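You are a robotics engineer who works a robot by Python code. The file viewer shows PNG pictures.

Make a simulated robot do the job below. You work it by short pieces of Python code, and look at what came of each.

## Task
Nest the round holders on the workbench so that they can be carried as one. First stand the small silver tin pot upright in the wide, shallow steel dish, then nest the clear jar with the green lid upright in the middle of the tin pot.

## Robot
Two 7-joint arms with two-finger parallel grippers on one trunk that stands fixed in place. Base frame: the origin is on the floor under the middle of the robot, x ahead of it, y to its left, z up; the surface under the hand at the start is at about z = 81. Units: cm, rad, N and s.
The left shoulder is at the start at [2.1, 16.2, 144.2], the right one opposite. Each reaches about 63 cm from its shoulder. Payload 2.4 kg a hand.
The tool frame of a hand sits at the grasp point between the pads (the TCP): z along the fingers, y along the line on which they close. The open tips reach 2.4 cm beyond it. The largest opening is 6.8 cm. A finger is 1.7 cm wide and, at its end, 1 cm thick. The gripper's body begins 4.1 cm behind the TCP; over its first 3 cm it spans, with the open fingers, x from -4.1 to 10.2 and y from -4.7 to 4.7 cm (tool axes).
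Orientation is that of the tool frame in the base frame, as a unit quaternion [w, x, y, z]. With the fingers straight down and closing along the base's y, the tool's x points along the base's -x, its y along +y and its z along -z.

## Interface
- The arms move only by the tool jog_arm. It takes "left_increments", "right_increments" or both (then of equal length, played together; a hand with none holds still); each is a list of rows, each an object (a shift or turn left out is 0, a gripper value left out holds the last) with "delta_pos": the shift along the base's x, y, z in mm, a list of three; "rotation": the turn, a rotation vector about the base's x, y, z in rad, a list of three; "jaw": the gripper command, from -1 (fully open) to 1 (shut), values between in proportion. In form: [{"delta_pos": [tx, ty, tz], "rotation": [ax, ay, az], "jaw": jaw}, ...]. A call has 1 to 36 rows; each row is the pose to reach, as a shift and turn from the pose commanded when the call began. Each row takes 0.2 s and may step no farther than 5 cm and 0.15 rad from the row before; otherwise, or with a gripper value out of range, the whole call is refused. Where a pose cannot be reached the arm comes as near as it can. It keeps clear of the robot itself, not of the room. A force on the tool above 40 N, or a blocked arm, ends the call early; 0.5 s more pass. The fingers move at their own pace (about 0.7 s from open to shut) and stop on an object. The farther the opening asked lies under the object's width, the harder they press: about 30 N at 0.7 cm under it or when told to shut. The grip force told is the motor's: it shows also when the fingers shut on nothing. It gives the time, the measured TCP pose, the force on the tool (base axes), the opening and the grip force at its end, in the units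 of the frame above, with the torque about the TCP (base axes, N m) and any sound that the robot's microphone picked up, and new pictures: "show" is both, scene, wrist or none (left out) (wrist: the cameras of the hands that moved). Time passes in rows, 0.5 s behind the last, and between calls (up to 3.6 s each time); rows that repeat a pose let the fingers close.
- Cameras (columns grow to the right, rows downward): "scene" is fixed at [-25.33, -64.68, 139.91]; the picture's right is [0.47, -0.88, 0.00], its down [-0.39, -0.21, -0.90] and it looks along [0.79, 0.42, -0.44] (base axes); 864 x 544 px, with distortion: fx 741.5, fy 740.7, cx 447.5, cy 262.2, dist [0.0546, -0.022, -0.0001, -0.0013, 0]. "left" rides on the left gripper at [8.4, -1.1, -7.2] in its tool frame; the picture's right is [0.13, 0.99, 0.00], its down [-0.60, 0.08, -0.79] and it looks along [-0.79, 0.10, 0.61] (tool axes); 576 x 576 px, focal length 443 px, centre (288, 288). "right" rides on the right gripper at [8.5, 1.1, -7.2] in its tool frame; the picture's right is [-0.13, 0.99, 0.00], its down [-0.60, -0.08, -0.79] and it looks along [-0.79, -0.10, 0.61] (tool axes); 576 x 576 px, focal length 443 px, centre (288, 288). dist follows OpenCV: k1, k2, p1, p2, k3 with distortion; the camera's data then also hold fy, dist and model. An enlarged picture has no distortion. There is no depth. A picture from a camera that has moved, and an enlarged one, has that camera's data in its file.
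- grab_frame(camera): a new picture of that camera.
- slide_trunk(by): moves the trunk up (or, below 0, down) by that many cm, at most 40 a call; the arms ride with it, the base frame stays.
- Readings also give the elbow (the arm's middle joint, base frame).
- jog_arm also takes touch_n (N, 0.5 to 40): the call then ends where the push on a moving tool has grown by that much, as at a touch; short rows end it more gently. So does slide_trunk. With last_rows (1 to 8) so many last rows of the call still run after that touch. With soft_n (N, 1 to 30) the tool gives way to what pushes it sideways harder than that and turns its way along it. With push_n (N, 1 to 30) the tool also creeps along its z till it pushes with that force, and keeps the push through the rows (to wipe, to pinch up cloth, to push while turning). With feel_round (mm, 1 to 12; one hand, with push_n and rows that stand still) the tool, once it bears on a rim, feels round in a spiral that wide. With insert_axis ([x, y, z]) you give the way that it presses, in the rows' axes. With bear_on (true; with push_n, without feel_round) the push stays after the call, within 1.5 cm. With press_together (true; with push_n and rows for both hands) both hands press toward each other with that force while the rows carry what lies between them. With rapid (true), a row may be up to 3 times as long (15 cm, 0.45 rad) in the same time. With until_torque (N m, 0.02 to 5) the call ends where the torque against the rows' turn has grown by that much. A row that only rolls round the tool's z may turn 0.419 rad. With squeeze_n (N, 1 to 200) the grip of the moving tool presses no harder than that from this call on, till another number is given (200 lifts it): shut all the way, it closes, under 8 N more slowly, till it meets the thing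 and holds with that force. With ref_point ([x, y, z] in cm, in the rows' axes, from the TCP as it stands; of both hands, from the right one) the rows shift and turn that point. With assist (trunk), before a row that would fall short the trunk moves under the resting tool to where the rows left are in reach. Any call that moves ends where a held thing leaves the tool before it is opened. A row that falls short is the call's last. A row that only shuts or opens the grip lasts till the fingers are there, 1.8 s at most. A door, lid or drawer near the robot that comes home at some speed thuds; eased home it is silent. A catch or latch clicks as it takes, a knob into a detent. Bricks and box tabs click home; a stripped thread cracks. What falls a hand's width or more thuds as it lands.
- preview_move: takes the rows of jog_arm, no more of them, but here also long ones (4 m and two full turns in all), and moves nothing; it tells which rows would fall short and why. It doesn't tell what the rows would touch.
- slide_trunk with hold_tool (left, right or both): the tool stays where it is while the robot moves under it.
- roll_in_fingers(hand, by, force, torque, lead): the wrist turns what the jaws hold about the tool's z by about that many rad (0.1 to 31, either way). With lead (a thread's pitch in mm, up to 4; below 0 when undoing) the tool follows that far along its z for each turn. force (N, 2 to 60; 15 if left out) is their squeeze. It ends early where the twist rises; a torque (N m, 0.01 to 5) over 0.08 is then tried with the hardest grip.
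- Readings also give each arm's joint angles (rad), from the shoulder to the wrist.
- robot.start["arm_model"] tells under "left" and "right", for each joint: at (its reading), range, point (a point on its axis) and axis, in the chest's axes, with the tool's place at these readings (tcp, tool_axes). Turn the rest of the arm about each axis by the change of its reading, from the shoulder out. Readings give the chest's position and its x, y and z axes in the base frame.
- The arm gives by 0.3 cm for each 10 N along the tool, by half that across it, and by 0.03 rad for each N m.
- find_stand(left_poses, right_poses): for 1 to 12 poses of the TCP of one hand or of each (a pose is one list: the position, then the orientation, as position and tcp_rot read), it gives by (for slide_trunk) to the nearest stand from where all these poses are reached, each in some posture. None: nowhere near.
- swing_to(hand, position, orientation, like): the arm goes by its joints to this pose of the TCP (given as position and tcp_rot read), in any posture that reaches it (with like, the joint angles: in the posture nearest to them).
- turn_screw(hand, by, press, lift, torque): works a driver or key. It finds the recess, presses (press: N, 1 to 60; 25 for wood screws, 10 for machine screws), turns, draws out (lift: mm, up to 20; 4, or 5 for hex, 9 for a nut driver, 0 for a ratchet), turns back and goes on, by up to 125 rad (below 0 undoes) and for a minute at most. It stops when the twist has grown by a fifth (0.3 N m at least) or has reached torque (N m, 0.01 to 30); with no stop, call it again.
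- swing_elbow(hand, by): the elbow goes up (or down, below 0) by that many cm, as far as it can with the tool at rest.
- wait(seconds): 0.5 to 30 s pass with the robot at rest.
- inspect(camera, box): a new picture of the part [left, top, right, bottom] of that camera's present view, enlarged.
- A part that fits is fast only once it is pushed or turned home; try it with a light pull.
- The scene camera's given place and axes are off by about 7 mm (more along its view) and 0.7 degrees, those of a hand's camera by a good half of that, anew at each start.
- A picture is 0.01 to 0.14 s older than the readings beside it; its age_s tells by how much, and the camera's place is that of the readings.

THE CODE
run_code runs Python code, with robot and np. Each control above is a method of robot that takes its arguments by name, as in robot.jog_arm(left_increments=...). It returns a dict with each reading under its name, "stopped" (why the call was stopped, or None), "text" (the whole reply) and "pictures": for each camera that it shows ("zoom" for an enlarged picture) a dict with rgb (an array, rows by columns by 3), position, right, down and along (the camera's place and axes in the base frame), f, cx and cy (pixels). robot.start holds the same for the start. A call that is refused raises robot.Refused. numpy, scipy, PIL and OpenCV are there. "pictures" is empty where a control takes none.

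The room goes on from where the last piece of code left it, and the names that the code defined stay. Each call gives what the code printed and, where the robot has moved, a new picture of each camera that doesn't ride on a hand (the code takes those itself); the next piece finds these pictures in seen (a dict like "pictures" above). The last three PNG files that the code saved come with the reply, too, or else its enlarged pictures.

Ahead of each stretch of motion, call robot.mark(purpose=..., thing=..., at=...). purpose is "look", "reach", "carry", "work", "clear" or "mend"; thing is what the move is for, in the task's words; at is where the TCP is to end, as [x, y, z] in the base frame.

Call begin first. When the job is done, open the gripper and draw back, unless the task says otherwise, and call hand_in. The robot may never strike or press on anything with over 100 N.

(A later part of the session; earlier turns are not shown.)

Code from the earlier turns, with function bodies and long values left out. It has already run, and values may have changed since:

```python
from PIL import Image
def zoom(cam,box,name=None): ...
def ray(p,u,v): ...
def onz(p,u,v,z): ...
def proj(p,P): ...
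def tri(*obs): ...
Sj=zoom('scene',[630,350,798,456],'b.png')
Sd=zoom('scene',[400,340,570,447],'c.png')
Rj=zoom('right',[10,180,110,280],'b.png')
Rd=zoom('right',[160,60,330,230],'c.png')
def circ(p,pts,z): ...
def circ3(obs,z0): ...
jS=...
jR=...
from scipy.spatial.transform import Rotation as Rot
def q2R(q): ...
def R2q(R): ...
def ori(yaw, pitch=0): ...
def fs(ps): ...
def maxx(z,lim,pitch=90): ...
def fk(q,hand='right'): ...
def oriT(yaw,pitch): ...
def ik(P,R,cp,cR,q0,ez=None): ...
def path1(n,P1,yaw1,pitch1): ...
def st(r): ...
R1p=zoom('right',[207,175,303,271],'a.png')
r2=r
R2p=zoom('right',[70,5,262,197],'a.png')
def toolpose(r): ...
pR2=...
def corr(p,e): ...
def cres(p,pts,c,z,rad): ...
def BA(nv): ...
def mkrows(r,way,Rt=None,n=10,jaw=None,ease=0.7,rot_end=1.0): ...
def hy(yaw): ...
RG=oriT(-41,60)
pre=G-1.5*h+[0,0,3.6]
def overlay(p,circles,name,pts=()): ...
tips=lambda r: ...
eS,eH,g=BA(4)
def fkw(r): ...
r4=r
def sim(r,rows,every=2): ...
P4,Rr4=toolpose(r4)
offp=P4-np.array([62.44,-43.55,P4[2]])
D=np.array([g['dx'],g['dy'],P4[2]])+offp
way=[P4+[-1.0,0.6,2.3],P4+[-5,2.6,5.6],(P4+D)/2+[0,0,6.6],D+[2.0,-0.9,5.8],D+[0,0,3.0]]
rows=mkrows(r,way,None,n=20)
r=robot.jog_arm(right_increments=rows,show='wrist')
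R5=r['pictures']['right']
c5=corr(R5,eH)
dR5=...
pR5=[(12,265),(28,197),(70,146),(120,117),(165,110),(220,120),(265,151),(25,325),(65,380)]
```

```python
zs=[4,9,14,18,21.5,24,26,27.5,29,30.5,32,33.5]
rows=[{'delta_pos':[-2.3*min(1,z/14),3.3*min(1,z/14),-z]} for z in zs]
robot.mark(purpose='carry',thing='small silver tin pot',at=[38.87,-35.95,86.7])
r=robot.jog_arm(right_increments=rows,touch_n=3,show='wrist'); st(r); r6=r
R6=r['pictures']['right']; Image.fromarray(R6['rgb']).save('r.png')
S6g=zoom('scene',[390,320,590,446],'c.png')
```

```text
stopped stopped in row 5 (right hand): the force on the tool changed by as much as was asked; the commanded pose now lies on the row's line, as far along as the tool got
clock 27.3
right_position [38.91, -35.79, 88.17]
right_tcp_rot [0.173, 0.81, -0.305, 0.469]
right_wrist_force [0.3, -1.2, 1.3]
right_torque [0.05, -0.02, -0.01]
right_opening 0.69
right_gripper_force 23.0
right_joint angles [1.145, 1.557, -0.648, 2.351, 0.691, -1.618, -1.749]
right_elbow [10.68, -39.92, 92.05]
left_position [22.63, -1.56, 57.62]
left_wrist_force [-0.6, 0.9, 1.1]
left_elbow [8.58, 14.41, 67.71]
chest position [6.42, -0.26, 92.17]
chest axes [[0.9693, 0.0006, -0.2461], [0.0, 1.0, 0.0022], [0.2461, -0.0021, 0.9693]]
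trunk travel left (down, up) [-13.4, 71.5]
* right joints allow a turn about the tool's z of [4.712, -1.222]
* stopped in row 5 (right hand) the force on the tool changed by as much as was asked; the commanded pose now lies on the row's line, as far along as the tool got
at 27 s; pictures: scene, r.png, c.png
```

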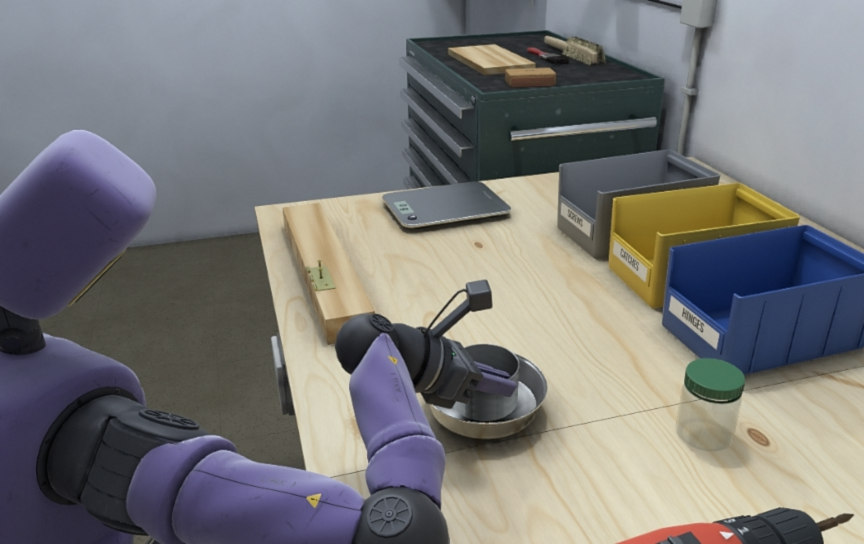

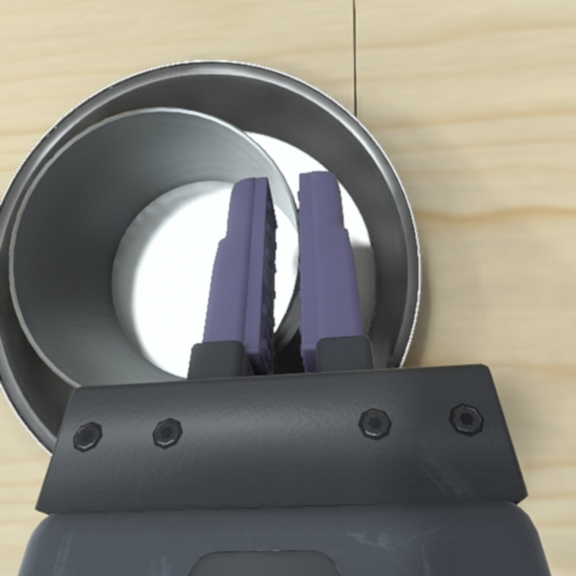

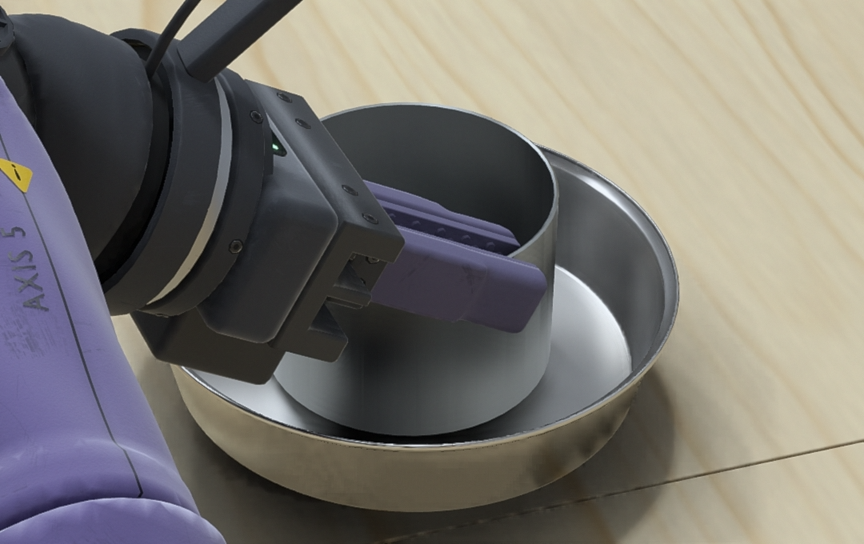

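```python
print('dish floor centre',tri((corr(Sd,eS),427,320),(corr(Rd,eH),291,265)))
for p,uv in ((corr(Sd,eS),(427,320)),(corr(Rd,eH),(291,265))):
    for z in (81.4,82,82.5,83): print(z,onz(p,*uv,z))
fS=[(163,305),(190,243),(260,195),(340,170),(420,163),(510,173),(600,207),(665,260),(692,325)]
fR=[(92,235),(110,310),(165,377),(240,413),(315,423),(400,402),(460,350),(488,265),(105,170)]
print('floor circle',circ3([(corr(Sd,eS),fS),(corr(Rd,eH),fR)],82))
c6=corr(R6,eH)
pR6=[(9,262),(26,193),(68,143),(120,114),(165,107),(220,118),(262,147),(22,325),(62,378)]
dR6=[(0,205),(50,127),(120,80),(205,60),(290,76),(355,118),(402,185),(421,270),(412,340),(50,452),(10,395)]
print(circ(c6,pR6,88.0),circ(c6,dR6,g['dz']))
cc=circ(c6,pR6,88.0)[0]
overlay(corr(S6g,eS),[(g['dx'],g['dy'],g['dz'],g['dr']),(cc[0],cc[1],88.0,g['pr']),(cc[0],cc[1],82.8,g['pr'])],'a.png')
zoom('scene',[440,375,550,444],'b.png');
```

```text
dish floor centre (array([ 41.79, -33.72,  82.13]), [np.float64(0.008693995489278263), np.float64(0.00869399548927948)])
81.4 [ 42.64 -33.33  81.4 ]
82 [ 41.93 -33.65  82.  ]
82.5 [ 41.34 -33.92  82.5 ]
83 [ 40.75 -34.19  83.  ]
81.4 [ 42.27 -33.87  81.4 ]
82 [ 41.88 -33.75  82.  ]
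82.5 [ 41.56 -33.65  82.5 ]
83 [ 41.24 -33.56  83.  ]
floor circle (array([ 41.8 , -33.7 ,  82.16,   6.37]), 0.03)
(array([ 41.94, -33.57,   4.13]), 0.015) (array([ 41.89, -33.64,   7.56]), 0.044)
at 27 s; pictures: a.png, b.png
```

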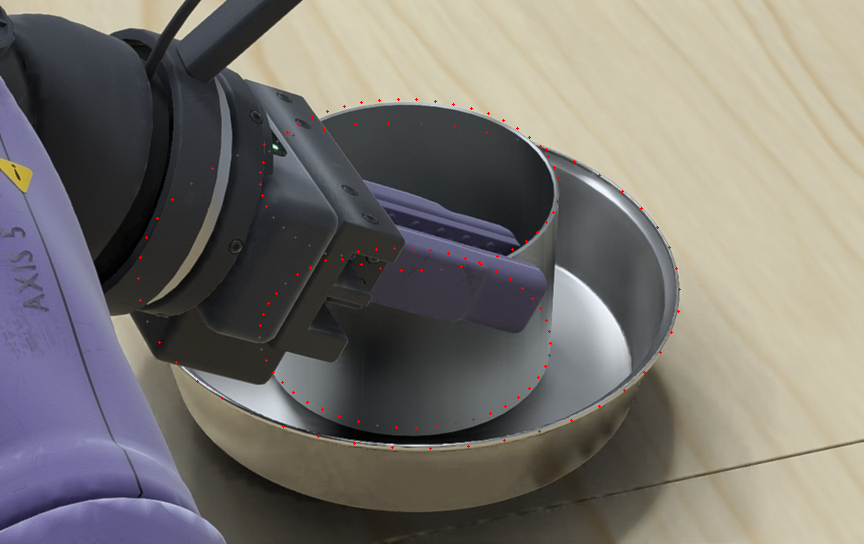

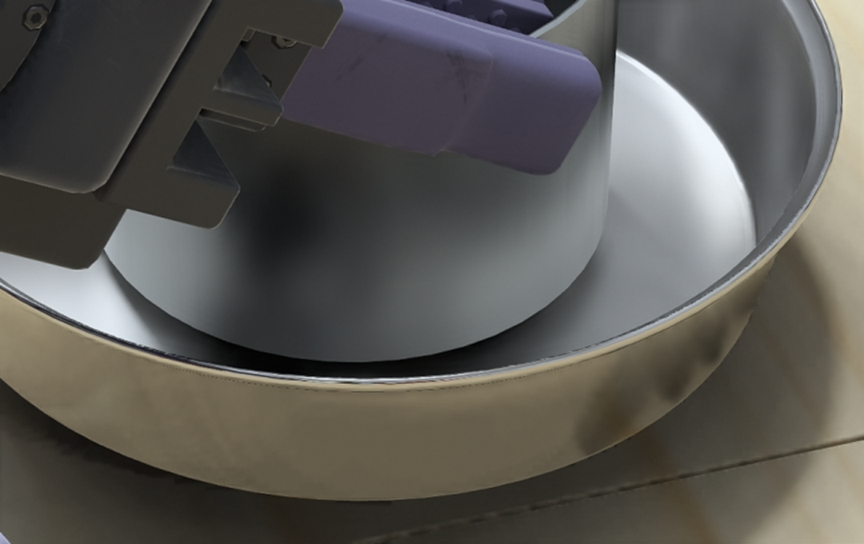

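```python
robot.mark(purpose='carry',thing='small silver tin pot',at=[38.9,-35.85,87.9])
r=robot.jog_arm(right_increments=[{'delta_pos':[0,0,-z]} for z in (1,2,3,4,5)],touch_n=3,show='wrist'); st(r); r7=r
R7=r['pictures']['right']; Image.fromarray(R7['rgb']).save('r.png')
S7g=zoom('scene',[390,320,590,446],'c.png')
```

```text
stopped stopped in row 4 (right hand): the force on the tool changed by as much as was asked; the commanded pose now lies on the row's line, as far along as the tool got
clock 28.6
right_position [38.8, -36.1, 88.04]
right_tcp_rot [0.173, 0.811, -0.305, 0.469]
right_wrist_force [0.3, 0.5, 1.5]
right_torque [0.02, 0.04, 0.02]
right_opening 0.69
right_gripper_force 22.8
right_joint angles [1.143, 1.566, -0.648, 2.353, 0.695, -1.611, -1.747]
right_elbow [10.6, -40.18, 92.2]
left_position [22.62, -1.56, 57.63]
left_wrist_force [-0.2, -0.1, -0.5]
left_elbow [8.58, 14.41, 67.71]
chest position [6.4, -0.26, 92.17]
chest axes [[0.9693, 0.0005, -0.2459], [0.0, 1.0, 0.0021], [0.2459, -0.0021, 0.9693]]
trunk travel left (down, up) [-13.4, 71.5]
* right joints allow a turn about the tool's z of [4.712, -1.222]
* stopped in row 4 (right hand) the force on the tool changed by as much as was asked; the commanded pose now lies on the row's line, as far along as the tool got
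at 29 s; pictures: scene, r.png, c.png
```

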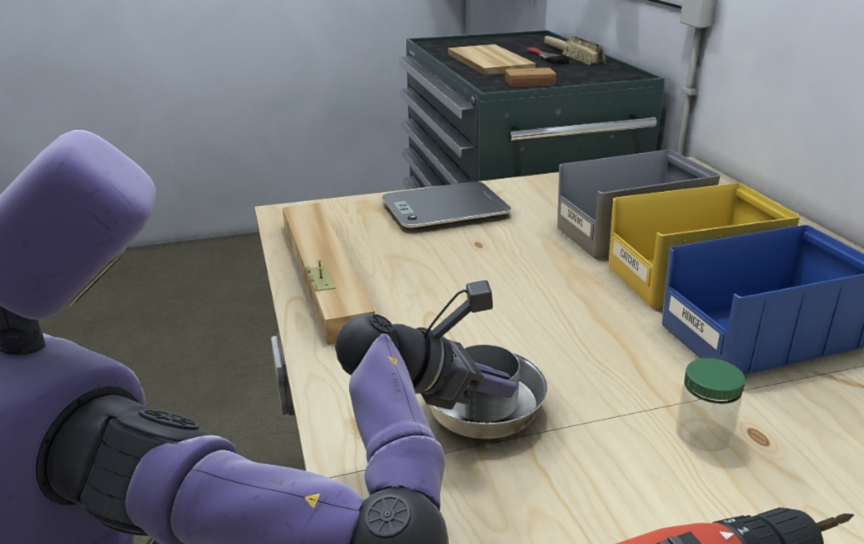

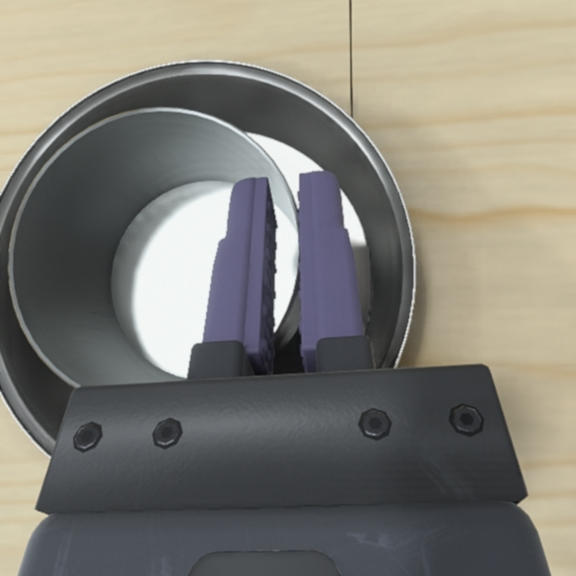

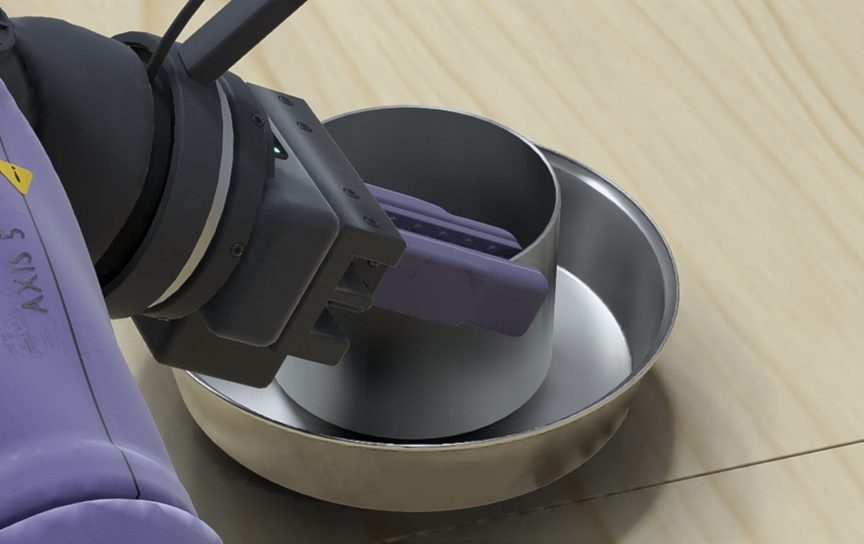

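```python
P7,_=toolpose(r)
robot.mark(purpose='clear',thing='small silver tin pot',at=(P7+[-0.2,-0.3,5]).tolist())
rows=[{'jaw':0.5},{'jaw':0.15}]+mkrows(r,[P7+[0,0,2.5],P7+[-0.2,-0.3,5]],None,n=6,jaw=0.15)
r=robot.jog_arm(right_increments=rows,show='wrist'); st(r); r8=r
R8=r['pictures']['right']; Image.fromarray(R8['rgb']).save('r.png')
S8g=zoom('scene',[390,320,590,446],'c.png')
```

```text
stopped None
clock 31.0
right_position [38.25, -36.3, 93.03]
right_tcp_rot [0.175, 0.81, -0.305, 0.469]
right_wrist_force [0.0, -0.4, 0.7]
right_torque [0.03, -0.02, 0.01]
right_opening 2.91
right_gripper_force 0.1
right_joint angles [1.283, 1.482, -0.524, 2.281, 0.805, -1.761, -1.937]
right_elbow [12.28, -39.85, 92.06]
left_position [22.61, -1.55, 57.62]
left_wrist_force [0.7, 0.4, 0.7]
left_elbow [8.58, 14.41, 67.71]
chest position [6.42, -0.27, 92.17]
chest axes [[0.9693, 0.0005, -0.246], [0.0, 1.0, 0.0022], [0.246, -0.0022, 0.9693]]
trunk travel left (down, up) [-13.4, 71.5]
* right joints allow a turn about the tool's z of [5.236, -1.047]
at 31 s; pictures: scene, r.png, c.png
```

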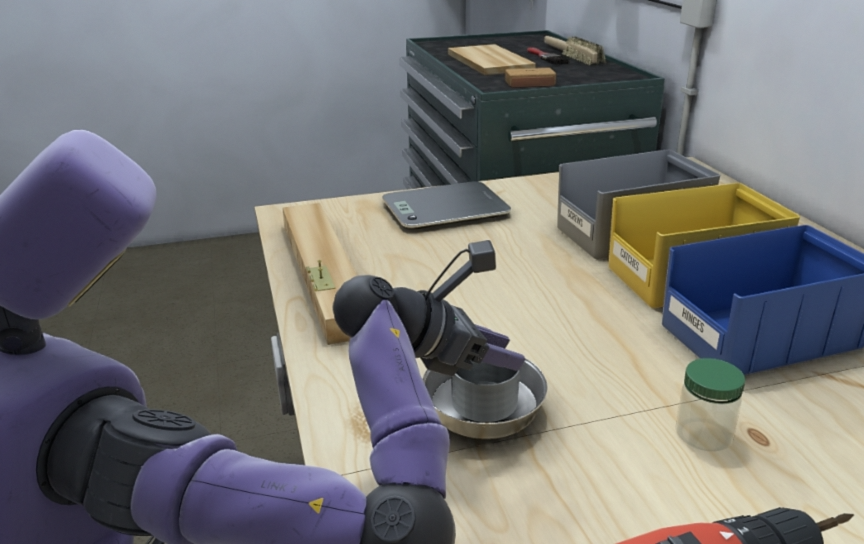

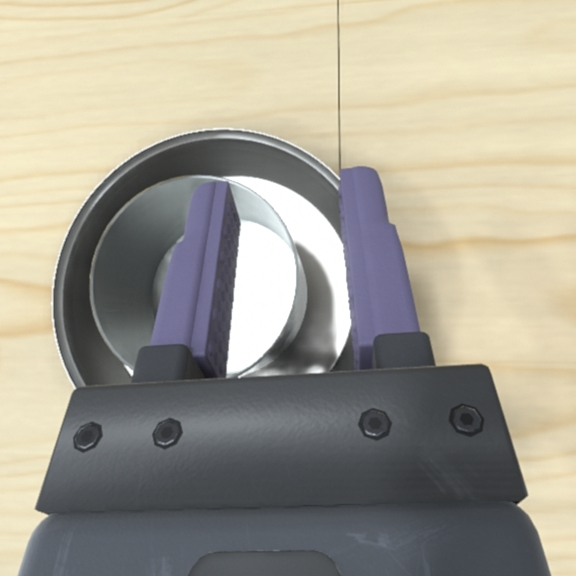

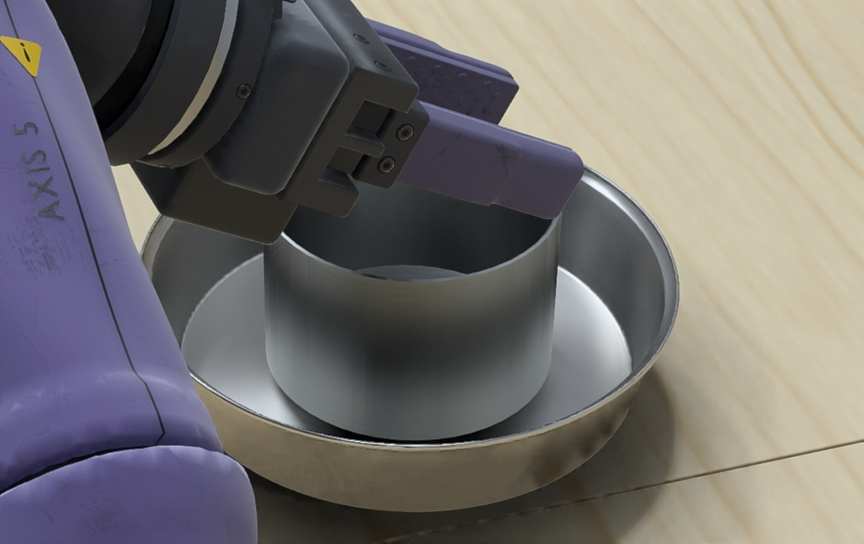

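```python
R8p=zoom('right',[60,140,320,400],'a.png')
hj,yj=hy(-44); RJ=oriT(-44,63)
J=np.array([g['jx'],g['jy'],89.3])-0.5*hj
preJ=J-3.0*hj+[0,0,3.4]
rowsJ=mkrows(r,[(np.array(r['right_position'])+preJ)/2+[0,0,0.8],preJ],RJ,n=13,jaw=lambda t:-1 if t>0.15 else None)
sim(r,rowsJ); print(robot.preview_move(right_increments=rowsJ+mkrows(r,[J],RJ,n=1))['text'])
fl2=[(189,400),(205,330),(255,262),(320,222),(385,212),(440,222),(480,243)]
fl1=[(134,345),(155,265),(210,202),(270,170),(330,162),(400,176),(460,213),(150,425)]
print('pot floor',circ3([(corr(R2p,eH),fl2),(corr(R1p,eH),fl1)],82))
for z in (81,81.5,82,82.5): print(z,circ(corr(R2p,eH),fl2,z))
print(circ(corr(R2p,eH),pR2,86.45))
```

```text
[ 39.07 -38.07  93.26] [ 1.27  1.5  -0.53  2.2   0.8  -1.69 -1.98] 0.0 [ 11.75 -39.95  92.19]
[ 40.51 -41.17  93.53] [ 1.26  1.51 -0.54  2.06  0.78 -1.57 -2.07] 0.0 [ 11.54 -39.98  92.26]
[ 42.29 -45.02  93.66] [ 1.26  1.48 -0.55  1.86  0.74 -1.44 -2.19] 0.0 [ 12.2  -39.88  91.85]
[ 44.14 -49.01  93.56] [ 1.3   1.4  -0.55  1.63  0.7  -1.33 -2.35] 0.0 [ 13.78 -39.54  91.08]
[ 45.78 -52.55  93.2 ] [ 1.36  1.31 -0.56  1.39  0.66 -1.23 -2.5 ] 0.0 [ 15.78 -38.92  90.5 ]
[ 46.94 -55.05  92.82] [ 1.44  1.23 -0.57  1.19  0.63 -1.14 -2.62] 0.0 [ 17.56 -38.23  90.4 ]
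[ 47.25 -55.73  92.7 ] [ 1.47  1.2  -0.57  1.13  0.62 -1.11 -2.65] 0.0 [ 18.1  -37.99  90.45]
every row is in reach
pot floor (array([ 62.57, -43.46,  81.13,   3.89]), 0.022)
81 (array([ 62.58, -43.45,   3.97]), 0.012)
81.5 (array([ 62.27, -43.41,   3.89]), 0.012)
82 (array([ 61.96, -43.38,   3.82]), 0.012)
82.5 (array([ 61.66, -43.34,   3.74]), 0.011)
(array([ 62.56, -43.42,   4.11]), 0.027)
at 31 s; pictures: scene, a.png
```

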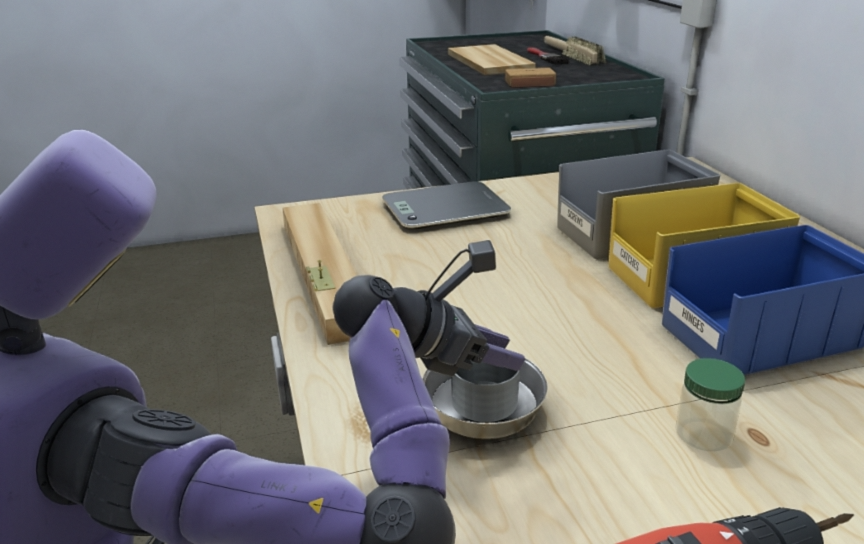

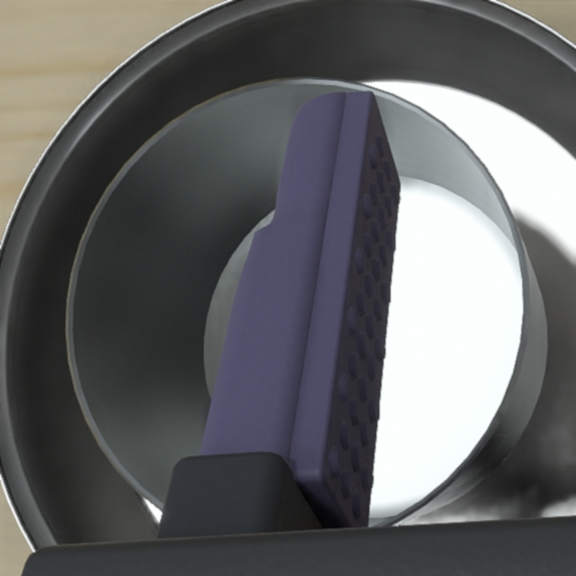

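```python
pR8=[(66,315),(85,225),(135,150),(210,98),(300,78),(385,92),(450,130),(500,193),(528,290),(516,375),(478,450),(420,508),(140,490),(90,420)]
print('pot now',circ(corr(R8p,eH),pR8,87.75))
robot.mark(purpose='reach',thing='clear jar with the green lid',at=J.tolist())
r=robot.jog_arm(right_increments=rowsJ,show='wrist'); st(r); r9=r
R9=r['pictures']['right']; Image.fromarray(R9['rgb']).save('r.png')
R9j=zoom('right',[150,40,430,320])
overlay(corr(R9j,eH),[(g['jx'],g['jy'],g['jz'],g['jr'])],'a.png',tips(r))
S9g=zoom('scene',[580,310,800,449]); overlay(corr(S9g,eS),[(g['jx'],g['jy'],g['jz'],g['jr'])],'c.png',tips(r))
```

```text
pot now (array([ 41.89, -33.73,   4.16]), 0.025)
stopped None
clock 34.1
right_position [47.77, -55.83, 92.56]
right_tcp_rot [0.196, 0.791, -0.32, 0.483]
right_wrist_force [0.1, 0.2, -0.5]
right_torque [0.03, -0.01, -0.02]
right_opening 6.79
right_gripper_force 0.1
right_joint angles [1.461, 1.187, -0.55, 1.124, 0.597, -1.117, -2.662]
right_elbow [18.26, -37.91, 90.45]
left_position [22.62, -1.55, 57.62]
left_wrist_force [0.0, -0.7, -0.7]
left_elbow [8.47, 14.49, 67.77]
chest position [6.47, -0.32, 92.17]
chest axes [[0.9691, 0.0007, -0.2466], [0.0, 1.0, 0.0028], [0.2466, -0.0027, 0.9691]]
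trunk travel left (down, up) [-13.4, 71.5]
* right joints allow a turn about the tool's z of [6.283, -0.349]
at 34 s; pictures: scene, r.png, a.png, c.png
```

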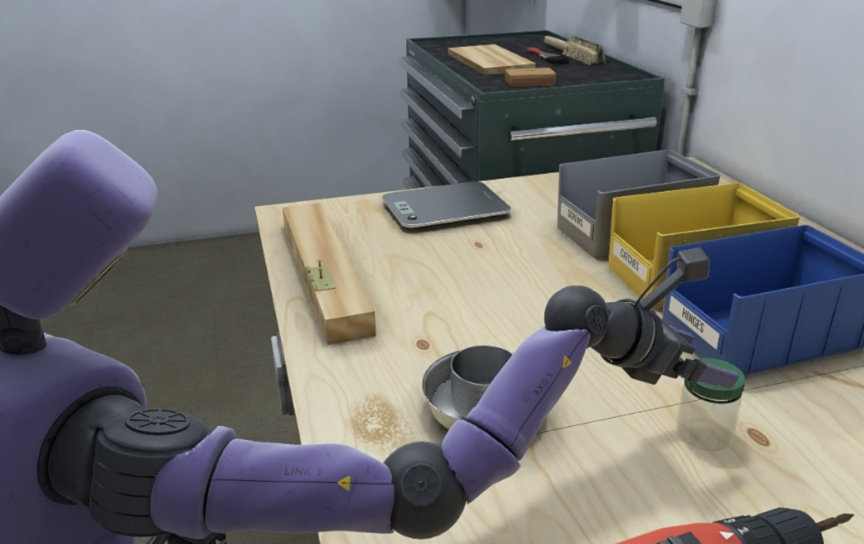

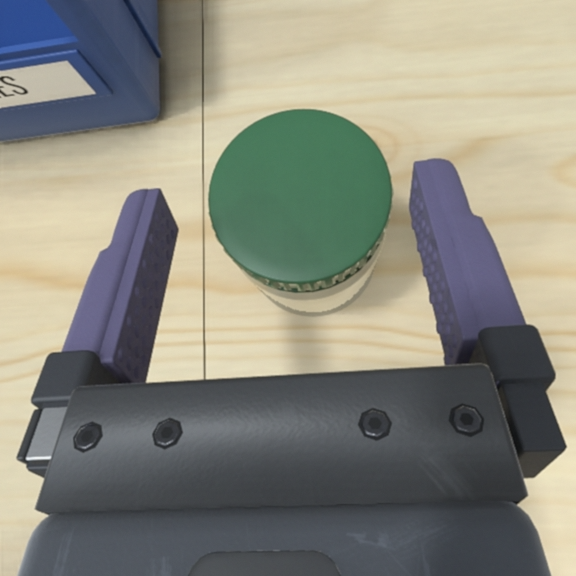

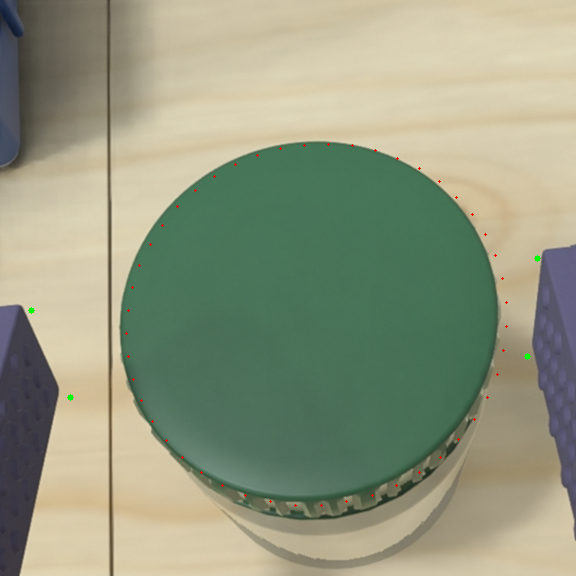

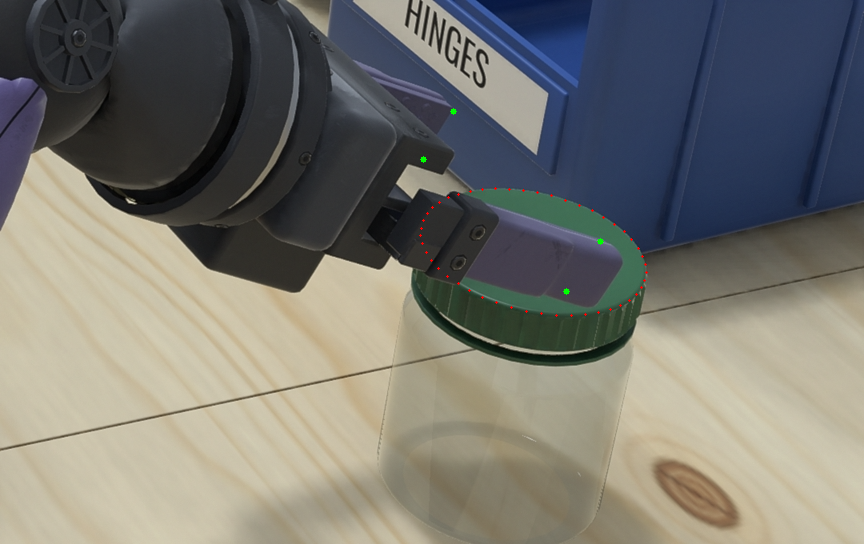

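```python
jR9=[(120,325),(138,255),(185,192),(250,153),(318,141),(390,156),(445,195),(483,248),(498,315),(485,385),(445,445),(380,486),(305,498),(230,484),(168,440),(132,385)]
c9=corr(R9j,eH)
for z in (89.4,89.6,89.8): print(z,circ(c9,jR9,z))
print(circ3([(c9,jR9),(corr(Sj,eS),jS),(corr(Rj,eH),jR)],89.6))
jc=circ(c9,jR9,89.6)[0]
J=np.array([jc[0],jc[1],89.3])-0.45*hj+0.03*yj
P9,_=toolpose(r); d=J-P9; print(J,d@hj,d@yj,d[2])
rows=mkrows(r,[P9+(d@yj)*yj+0.6*hj+[0,0,-2.2],J],RJ,n=8)
robot.mark(purpose='reach',thing='clear jar with the green lid',at=J.tolist())
r=robot.jog_arm(right_increments=rows,touch_n=4,show='wrist'); st(r); r10=r
R10=r['pictures']['right']; Image.fromarray(R10['rgb']).save('r.png')
S10g=zoom('scene',[600,330,820,469],'c.png')
```

```text
89.4 (array([ 49.99, -58.21,   3.11]), 0.03)
89.6 (array([ 49.92, -58.16,   3.06]), 0.029)
89.8 (array([ 49.85, -58.11,   3.02]), 0.029)
(array([ 49.88, -58.16,  89.63,   3.07]), 0.036)
[ 49.58 -57.87  89.3 ] 2.715134573897565 0.21254623830221325 -3.260000000000005
stopped None
clock 37.1
right_position [49.32, -57.96, 89.41]
right_tcp_rot [0.198, 0.79, -0.32, 0.485]
right_wrist_force [0.1, 0.1, 0.3]
right_torque [0.01, -0.03, 0.0]
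right_opening 6.79
right_gripper_force 0.0
right_joint angles [1.478, 1.098, -0.569, 0.89, 0.574, -0.939, -2.737]
right_elbow [20.11, -36.96, 89.66]
left_position [22.62, -1.56, 57.62]
left_wrist_force [-0.2, 0.1, 0.0]
left_elbow [8.47, 14.49, 67.77]
chest position [6.47, -0.26, 92.04]
chest axes [[0.9691, 0.0007, -0.2467], [0.0, 1.0, 0.0029], [0.2467, -0.0028, 0.9691]]
trunk travel left (down, up) [-13.4, 71.5]
* right joints allow a turn about the tool's z of [6.283, -0.349]
at 37 s; pictures: scene, r.png, c.png
```

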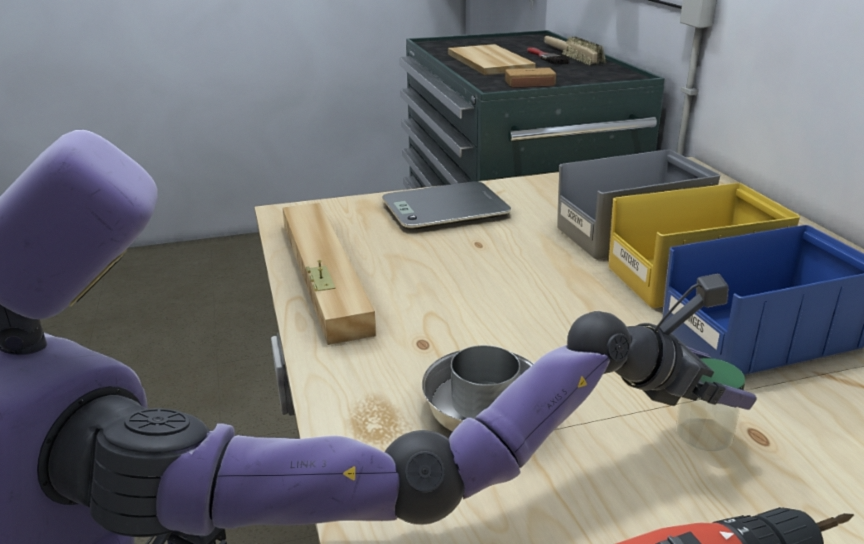

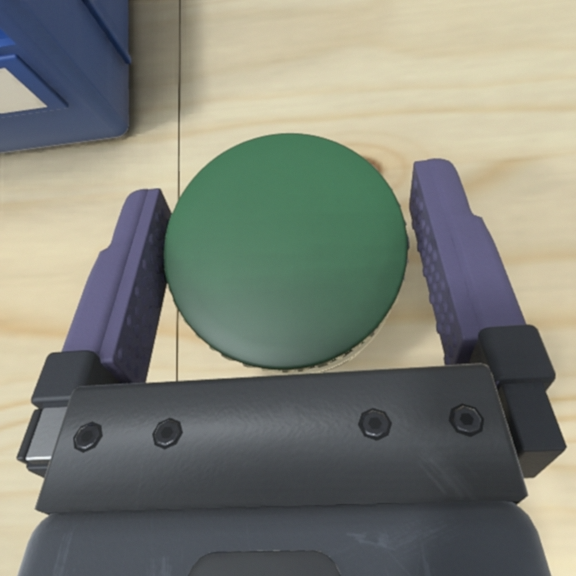

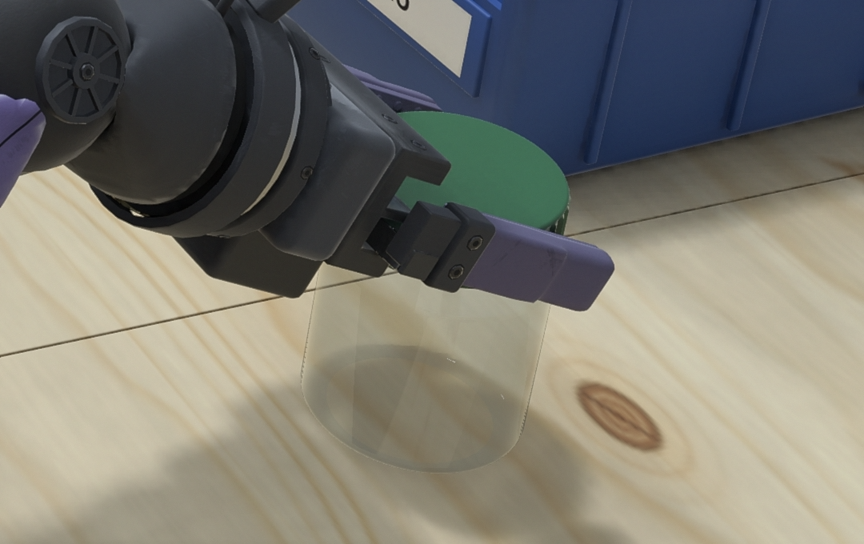

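```python
dl=(-1.5*yj).tolist()
robot.mark(purpose='reach',thing='clear jar with the green lid',at=J.tolist())
r=robot.jog_arm(right_increments=[{'delta_pos':dl},{'delta_pos':dl,'jaw':1},{'delta_pos':dl,'jaw':1}],squeeze_n=20,show='wrist'); st(r); r11=r
R11=r['pictures']['right']; Image.fromarray(R11['rgb']).save('r.png')
S11g=zoom('scene',[600,330,820,469],'c.png')
S11p=zoom('scene',[410,335,560,430],'b.png')
```

```text
stopped None
clock 38.2
right_position [49.4, -57.85, 89.46]
right_tcp_rot [0.195, 0.79, -0.321, 0.486]
right_wrist_force [0.7, -0.6, -0.3]
right_torque [0.03, -0.01, 0.01]
right_opening 6.06
right_gripper_force 17.7
right_joint angles [1.477, 1.101, -0.565, 0.895, 0.583, -0.942, -2.735]
right_elbow [20.09, -36.65, 89.71]
left_position [22.62, -1.56, 57.62]
left_wrist_force [-0.2, -0.3, 0.4]
left_elbow [8.47, 14.49, 67.77]
chest position [6.48, -0.27, 92.04]
chest axes [[0.9691, 0.0007, -0.2468], [0.0, 1.0, 0.0029], [0.2468, -0.0028, 0.9691]]
trunk travel left (down, up) [-13.4, 71.5]
* left_mean force [0.01, -0.17, -0.2]
* right_mean force [-0.27, 0.23, 0.24]
* right joints allow a turn about the tool's z of [6.283, -0.349]
at 38 s; pictures: scene, r.png, c.png, b.png
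```

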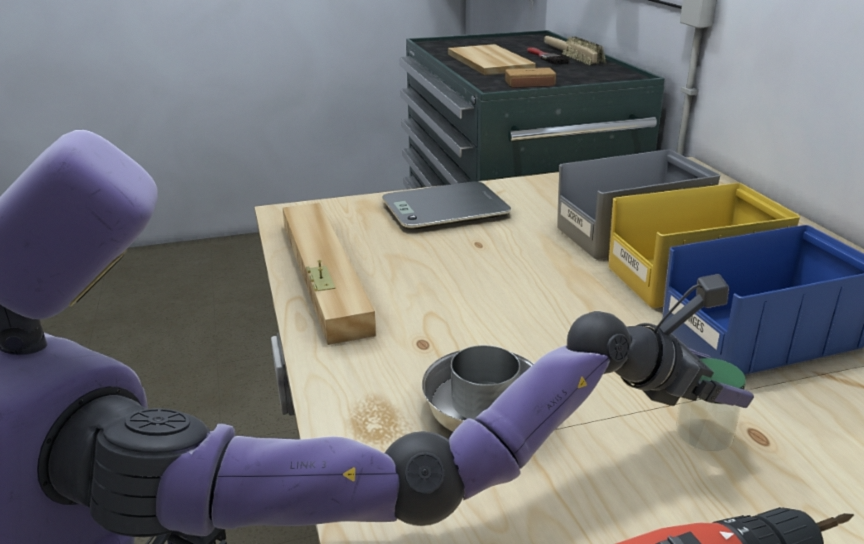

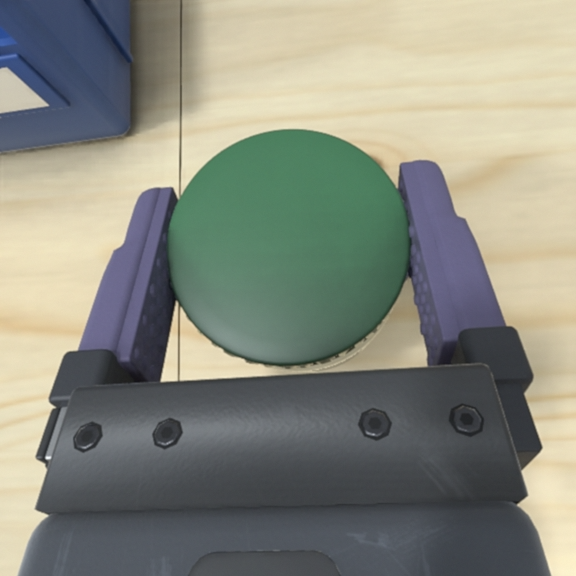

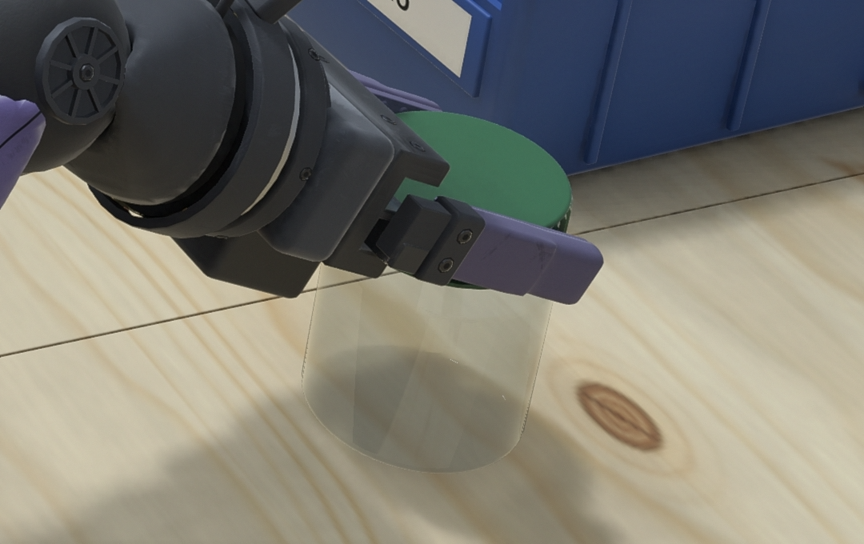

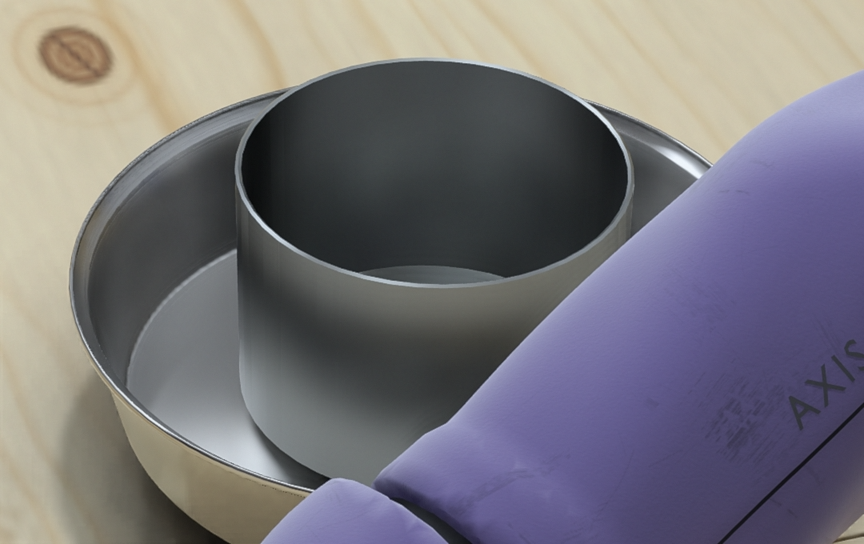

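```python
pS11=[(235,172),(258,115),(330,72),(420,58),(510,69),(585,102),(625,145),(634,180),(612,230),(540,274),(440,288),(345,274),(268,230)]
print(circ3([(corr(S11p,eS),pS11),(corr(R8p,eH),pR8)],87.8))
jR11=[(168,245),(180,195),(220,151),(290,129),(350,144),(392,184),(410,240),(395,305),(350,351),(290,365),(230,350),(185,305)]
jh=circ(corr(R11,eH),jR11,89.62)[0]; P11,Rr11=toolpose(r11)
offj=np.array([jh[0],jh[1],P11[2]])-P11; print(jh,offj@hj,offj@yj)
dy=Rot.from_euler('z',np.radians(8)); RD=dy*Rr11
potc=np.array([41.8,-33.73])
E=np.array([*potc,P11[2]])-dy.apply(offj)
way=[P11+[-0.5,0.7,2.5],P11+(E-P11)*0.25+[0,0,7.3],P11+(E-P11)*0.62+[0,0,9.8],P11+(E-P11)*0.9+[0,0,9.6],E+[0,0,8.5]]
rows=mkrows(r,way,RD,n=20); sim(r,rows); print(robot.preview_move(right_increments=rows+mkrows(r,[E+[0,0,1.3]],RD,n=1))['text'])
```

```text
(array([ 41.88, -33.72,  87.73,   4.14]), 0.041)
[ 49.79 -58.16   3.11] 0.49588661697436015 -0.047921426374030913
[ 49.12 -57.53  90.94] [ 1.52  1.11 -0.57  0.92  0.58 -0.99 -2.76] 0.0 [ 20.2  -36.92  90.2 ]
[ 48.65 -56.53  93.  ] [ 1.55  1.12 -0.56  0.99  0.59 -1.08 -2.76] 0.0 [ 19.84 -37.16  90.69]
[ 48.02 -54.16  95.31] [ 1.56  1.16 -0.56  1.15  0.59 -1.2  -2.7 ] 0.0 [ 19.22 -37.5   90.98]
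[ 47.16 -51.01  97.1 ] [ 1.55  1.19 -0.55  1.34  0.61 -1.34 -2.63] 0.0 [ 18.54 -37.85  91.11]
[ 45.99 -47.42  98.46] [ 1.55  1.21 -0.54  1.53  0.63 -1.48 -2.54] 0.0 [ 17.98 -38.11  91.24]
[ 44.72 -43.63  99.23] [ 1.55  1.22 -0.53  1.71  0.65 -1.62 -2.45] 0.0 [ 17.76 -38.21  91.31]
[ 43.55 -40.08  99.23] [ 1.54  1.22 -0.53  1.87  0.66 -1.74 -2.36] 0.0 [ 17.85 -38.17  91.25]
[ 42.53 -36.99  99.12] [ 1.56  1.19 -0.53  1.99  0.67 -1.85 -2.28] 0.0 [ 18.44 -37.9   91.2 ]
[ 41.79 -34.75  98.7 ] [ 1.56  1.17 -0.54  2.08  0.68 -1.92 -2.22] 0.0 [ 18.99 -37.62  91.07]
[ 41.37 -33.48  97.96] [ 1.54  1.16 -0.54  2.15  0.68 -1.96 -2.17] 0.0 [ 19.14 -37.54  90.82]
every row is in reach
at 38 s; pictures: scene
```

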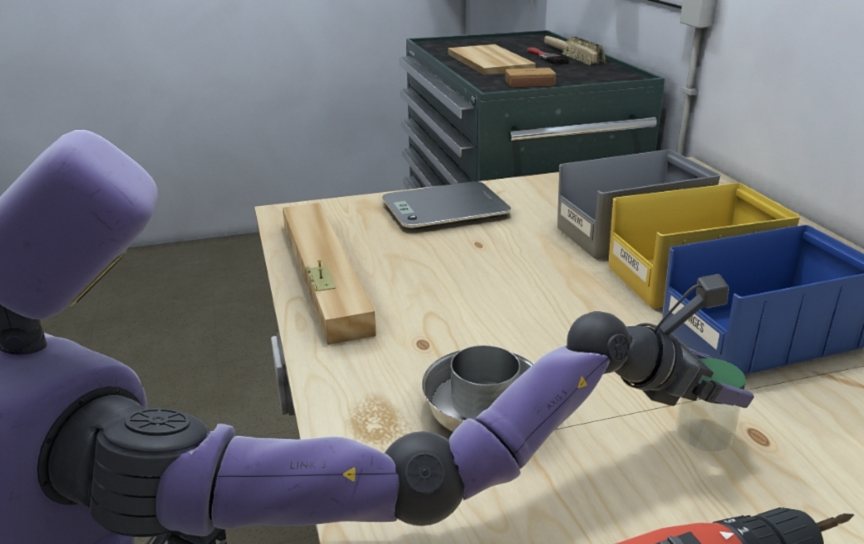

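```python
potc=np.array([41.85,-33.73])
dy=Rot.from_euler('z',np.radians(22)); RD=dy*Rr11
E=np.array([*potc,P11[2]])-dy.apply(offj)
way=[P11+[-0.5,0.7,2.5],P11+(E-P11)*0.25+[0,0,7.3],P11+(E-P11)*0.62+[0,0,9.6],P11+(E-P11)*0.9+[0,0,9.3],E+[0,0,8.2]]
rows=mkrows(r,way,RD,n=20); tail=mkrows(r,[E+[0,0,5]],RD,n=1)+mkrows(r,[E+[0,0,1.3]],RD,n=1)
sim(r,rows+tail); print(robot.preview_move(right_increments=rows+tail)['text'])
```

```text
[ 49.13 -57.53  90.93] [ 1.52  1.11 -0.56  0.92  0.6  -0.99 -2.77] 0.0 [ 20.12 -36.97  90.21]
[ 48.65 -56.54  92.99] [ 1.54  1.13 -0.55  0.99  0.63 -1.06 -2.8 ] 0.0 [ 19.64 -37.27  90.7 ]
[ 48.02 -54.19  95.32] [ 1.55  1.17 -0.54  1.14  0.66 -1.17 -2.77] 0.0 [ 18.84 -37.7   91.01]
[ 47.17 -51.06  97.07] [ 1.53  1.22 -0.53  1.33  0.71 -1.28 -2.71] 0.0 [ 17.82 -38.18  91.15]
[ 46.   -47.48  98.33] [ 1.51  1.27 -0.51  1.52  0.77 -1.39 -2.64] 0.0 [ 16.73 -38.63  91.3 ]
[ 44.71 -43.68  99.03] [ 1.49  1.31 -0.49  1.7   0.82 -1.48 -2.55] 0.0 [ 15.83 -38.96  91.46]
[ 43.54 -40.15  99.02] [ 1.47  1.34 -0.48  1.87  0.87 -1.54 -2.45] 0.0 [ 15.15 -39.18  91.56]
[ 42.53 -37.08  98.85] [ 1.47  1.35 -0.47  2.    0.91 -1.59 -2.38] 0.0 [ 14.97 -39.24  91.61]
[ 41.79 -34.85  98.39] [ 1.46  1.35 -0.47  2.1   0.93 -1.62 -2.31] 0.0 [ 14.87 -39.27  91.58]
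[ 41.37 -33.59  97.66] [ 1.43  1.37 -0.47  2.16  0.94 -1.62 -2.26] 0.0 [ 14.53 -39.36  91.55]
[ 41.37 -33.59  90.76] [ 1.22  1.61 -0.65  2.31  0.82 -1.29 -1.99] 0.0 [  9.81 -40.14  93.  ]
every row is in reach
at 38 s; pictures: scene
```

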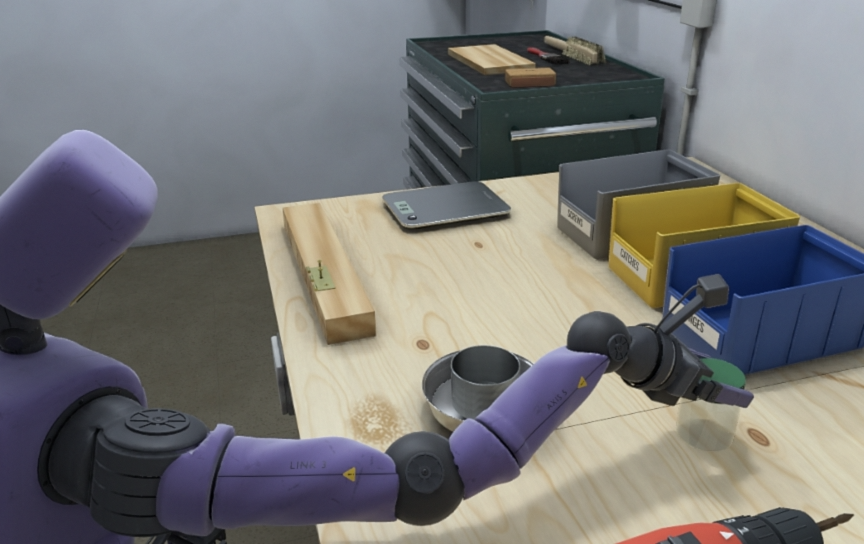

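```python
robot.mark(purpose='carry',thing='clear jar with the green lid',at=(E+[0,0,1.4]).tolist())
r=robot.jog_arm(right_increments=rows,show='wrist'); st(r); r12=r
R12=r['pictures']['right']; Image.fromarray(R12['rgb']).save('r.png')
S12=zoom('scene',[350,265,630,441],'c.png')
print('tilt',np.degrees((toolpose(r)[1]*Rr11.inv()).apply([0,0,1])[:2]))
```

```text
stopped None
clock 42.7
right_position [41.43, -33.42, 97.56]
right_tcp_rot [0.099, 0.836, -0.162, 0.515]
right_wrist_force [0.0, 0.4, 0.5]
right_torque [0.0, 0.01, 0.02]
right_opening 6.06
right_gripper_force 17.4
right_joint angles [1.4, 1.374, -0.445, 2.171, 0.934, -1.607, -2.258]
right_elbow [13.94, -39.64, 91.51]
left_position [22.62, -1.56, 57.62]
left_wrist_force [-0.8, 0.4, 0.2]
left_elbow [8.39, 14.43, 67.61]
chest position [6.42, -0.21, 92.04]
chest axes [[0.9692, 0.0006, -0.2462], [0.0, 1.0, 0.0023], [0.2462, -0.0022, 0.9692]]
trunk travel left (down, up) [-13.4, 71.5]
* right joints allow a turn about the tool's z of [5.585, -0.698]
tilt [-0.08  0.19]
at 43 s; pictures: scene, r.png, c.png
```

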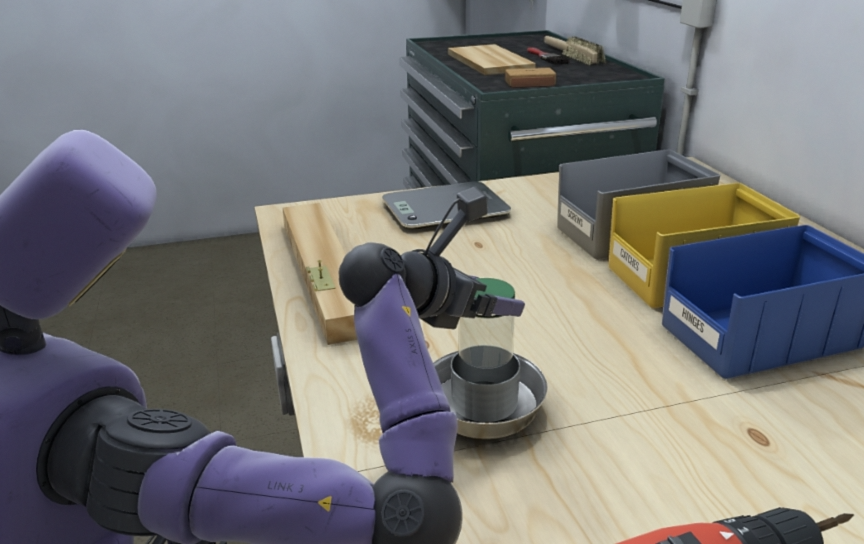

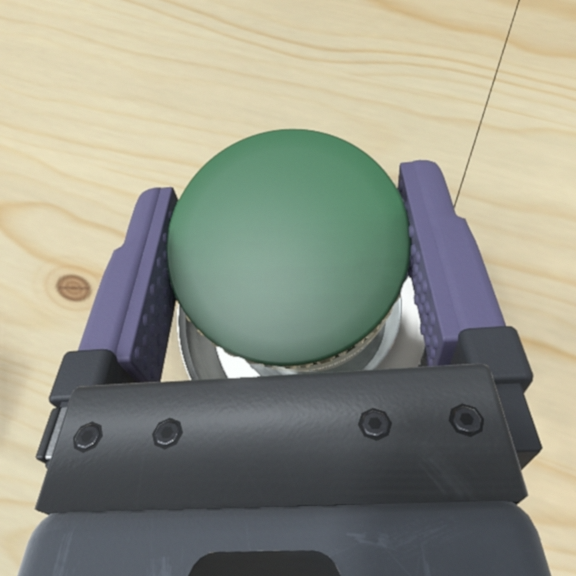

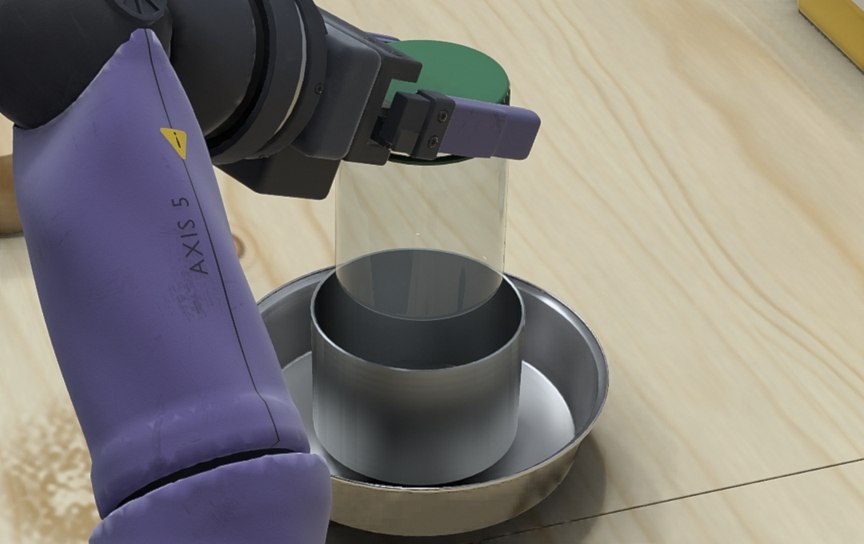

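```python
P12,Rr12=toolpose(r12); dz=P12[2]-P11[2]
jn=P12+(Rr12*Rr11.inv()).apply(offj); print('jar axis',jn, circ(corr(R12,eH),jR11,89.62+dz))
S12z=zoom('scene',[415,315,559,405]); cs=corr(S12z,eS)
overlay(cs,[(41.88,-33.72,87.73,4.14),(jn[0],jn[1],81.2+dz,3.25)],'a.png')
R12z=zoom('right',[160,200,430,470]); overlay(corr(R12z,eH),[(41.88,-33.72,87.73,4.14),(41.83,-33.7,85.0,7.53)],'b.png')
print(onz(corr(R12,eH),73,287,81.0),g['k1x'],g['k1y'])
```

```text
jar axis [ 41.91 -33.56  97.56] (array([ 41.91, -33.72,   3.1 ]), 0.045)
[ 51.1  -19.74  81.  ] 50.847744037775136 -19.944505751592025
at 43 s; pictures: a.png, b.png
```

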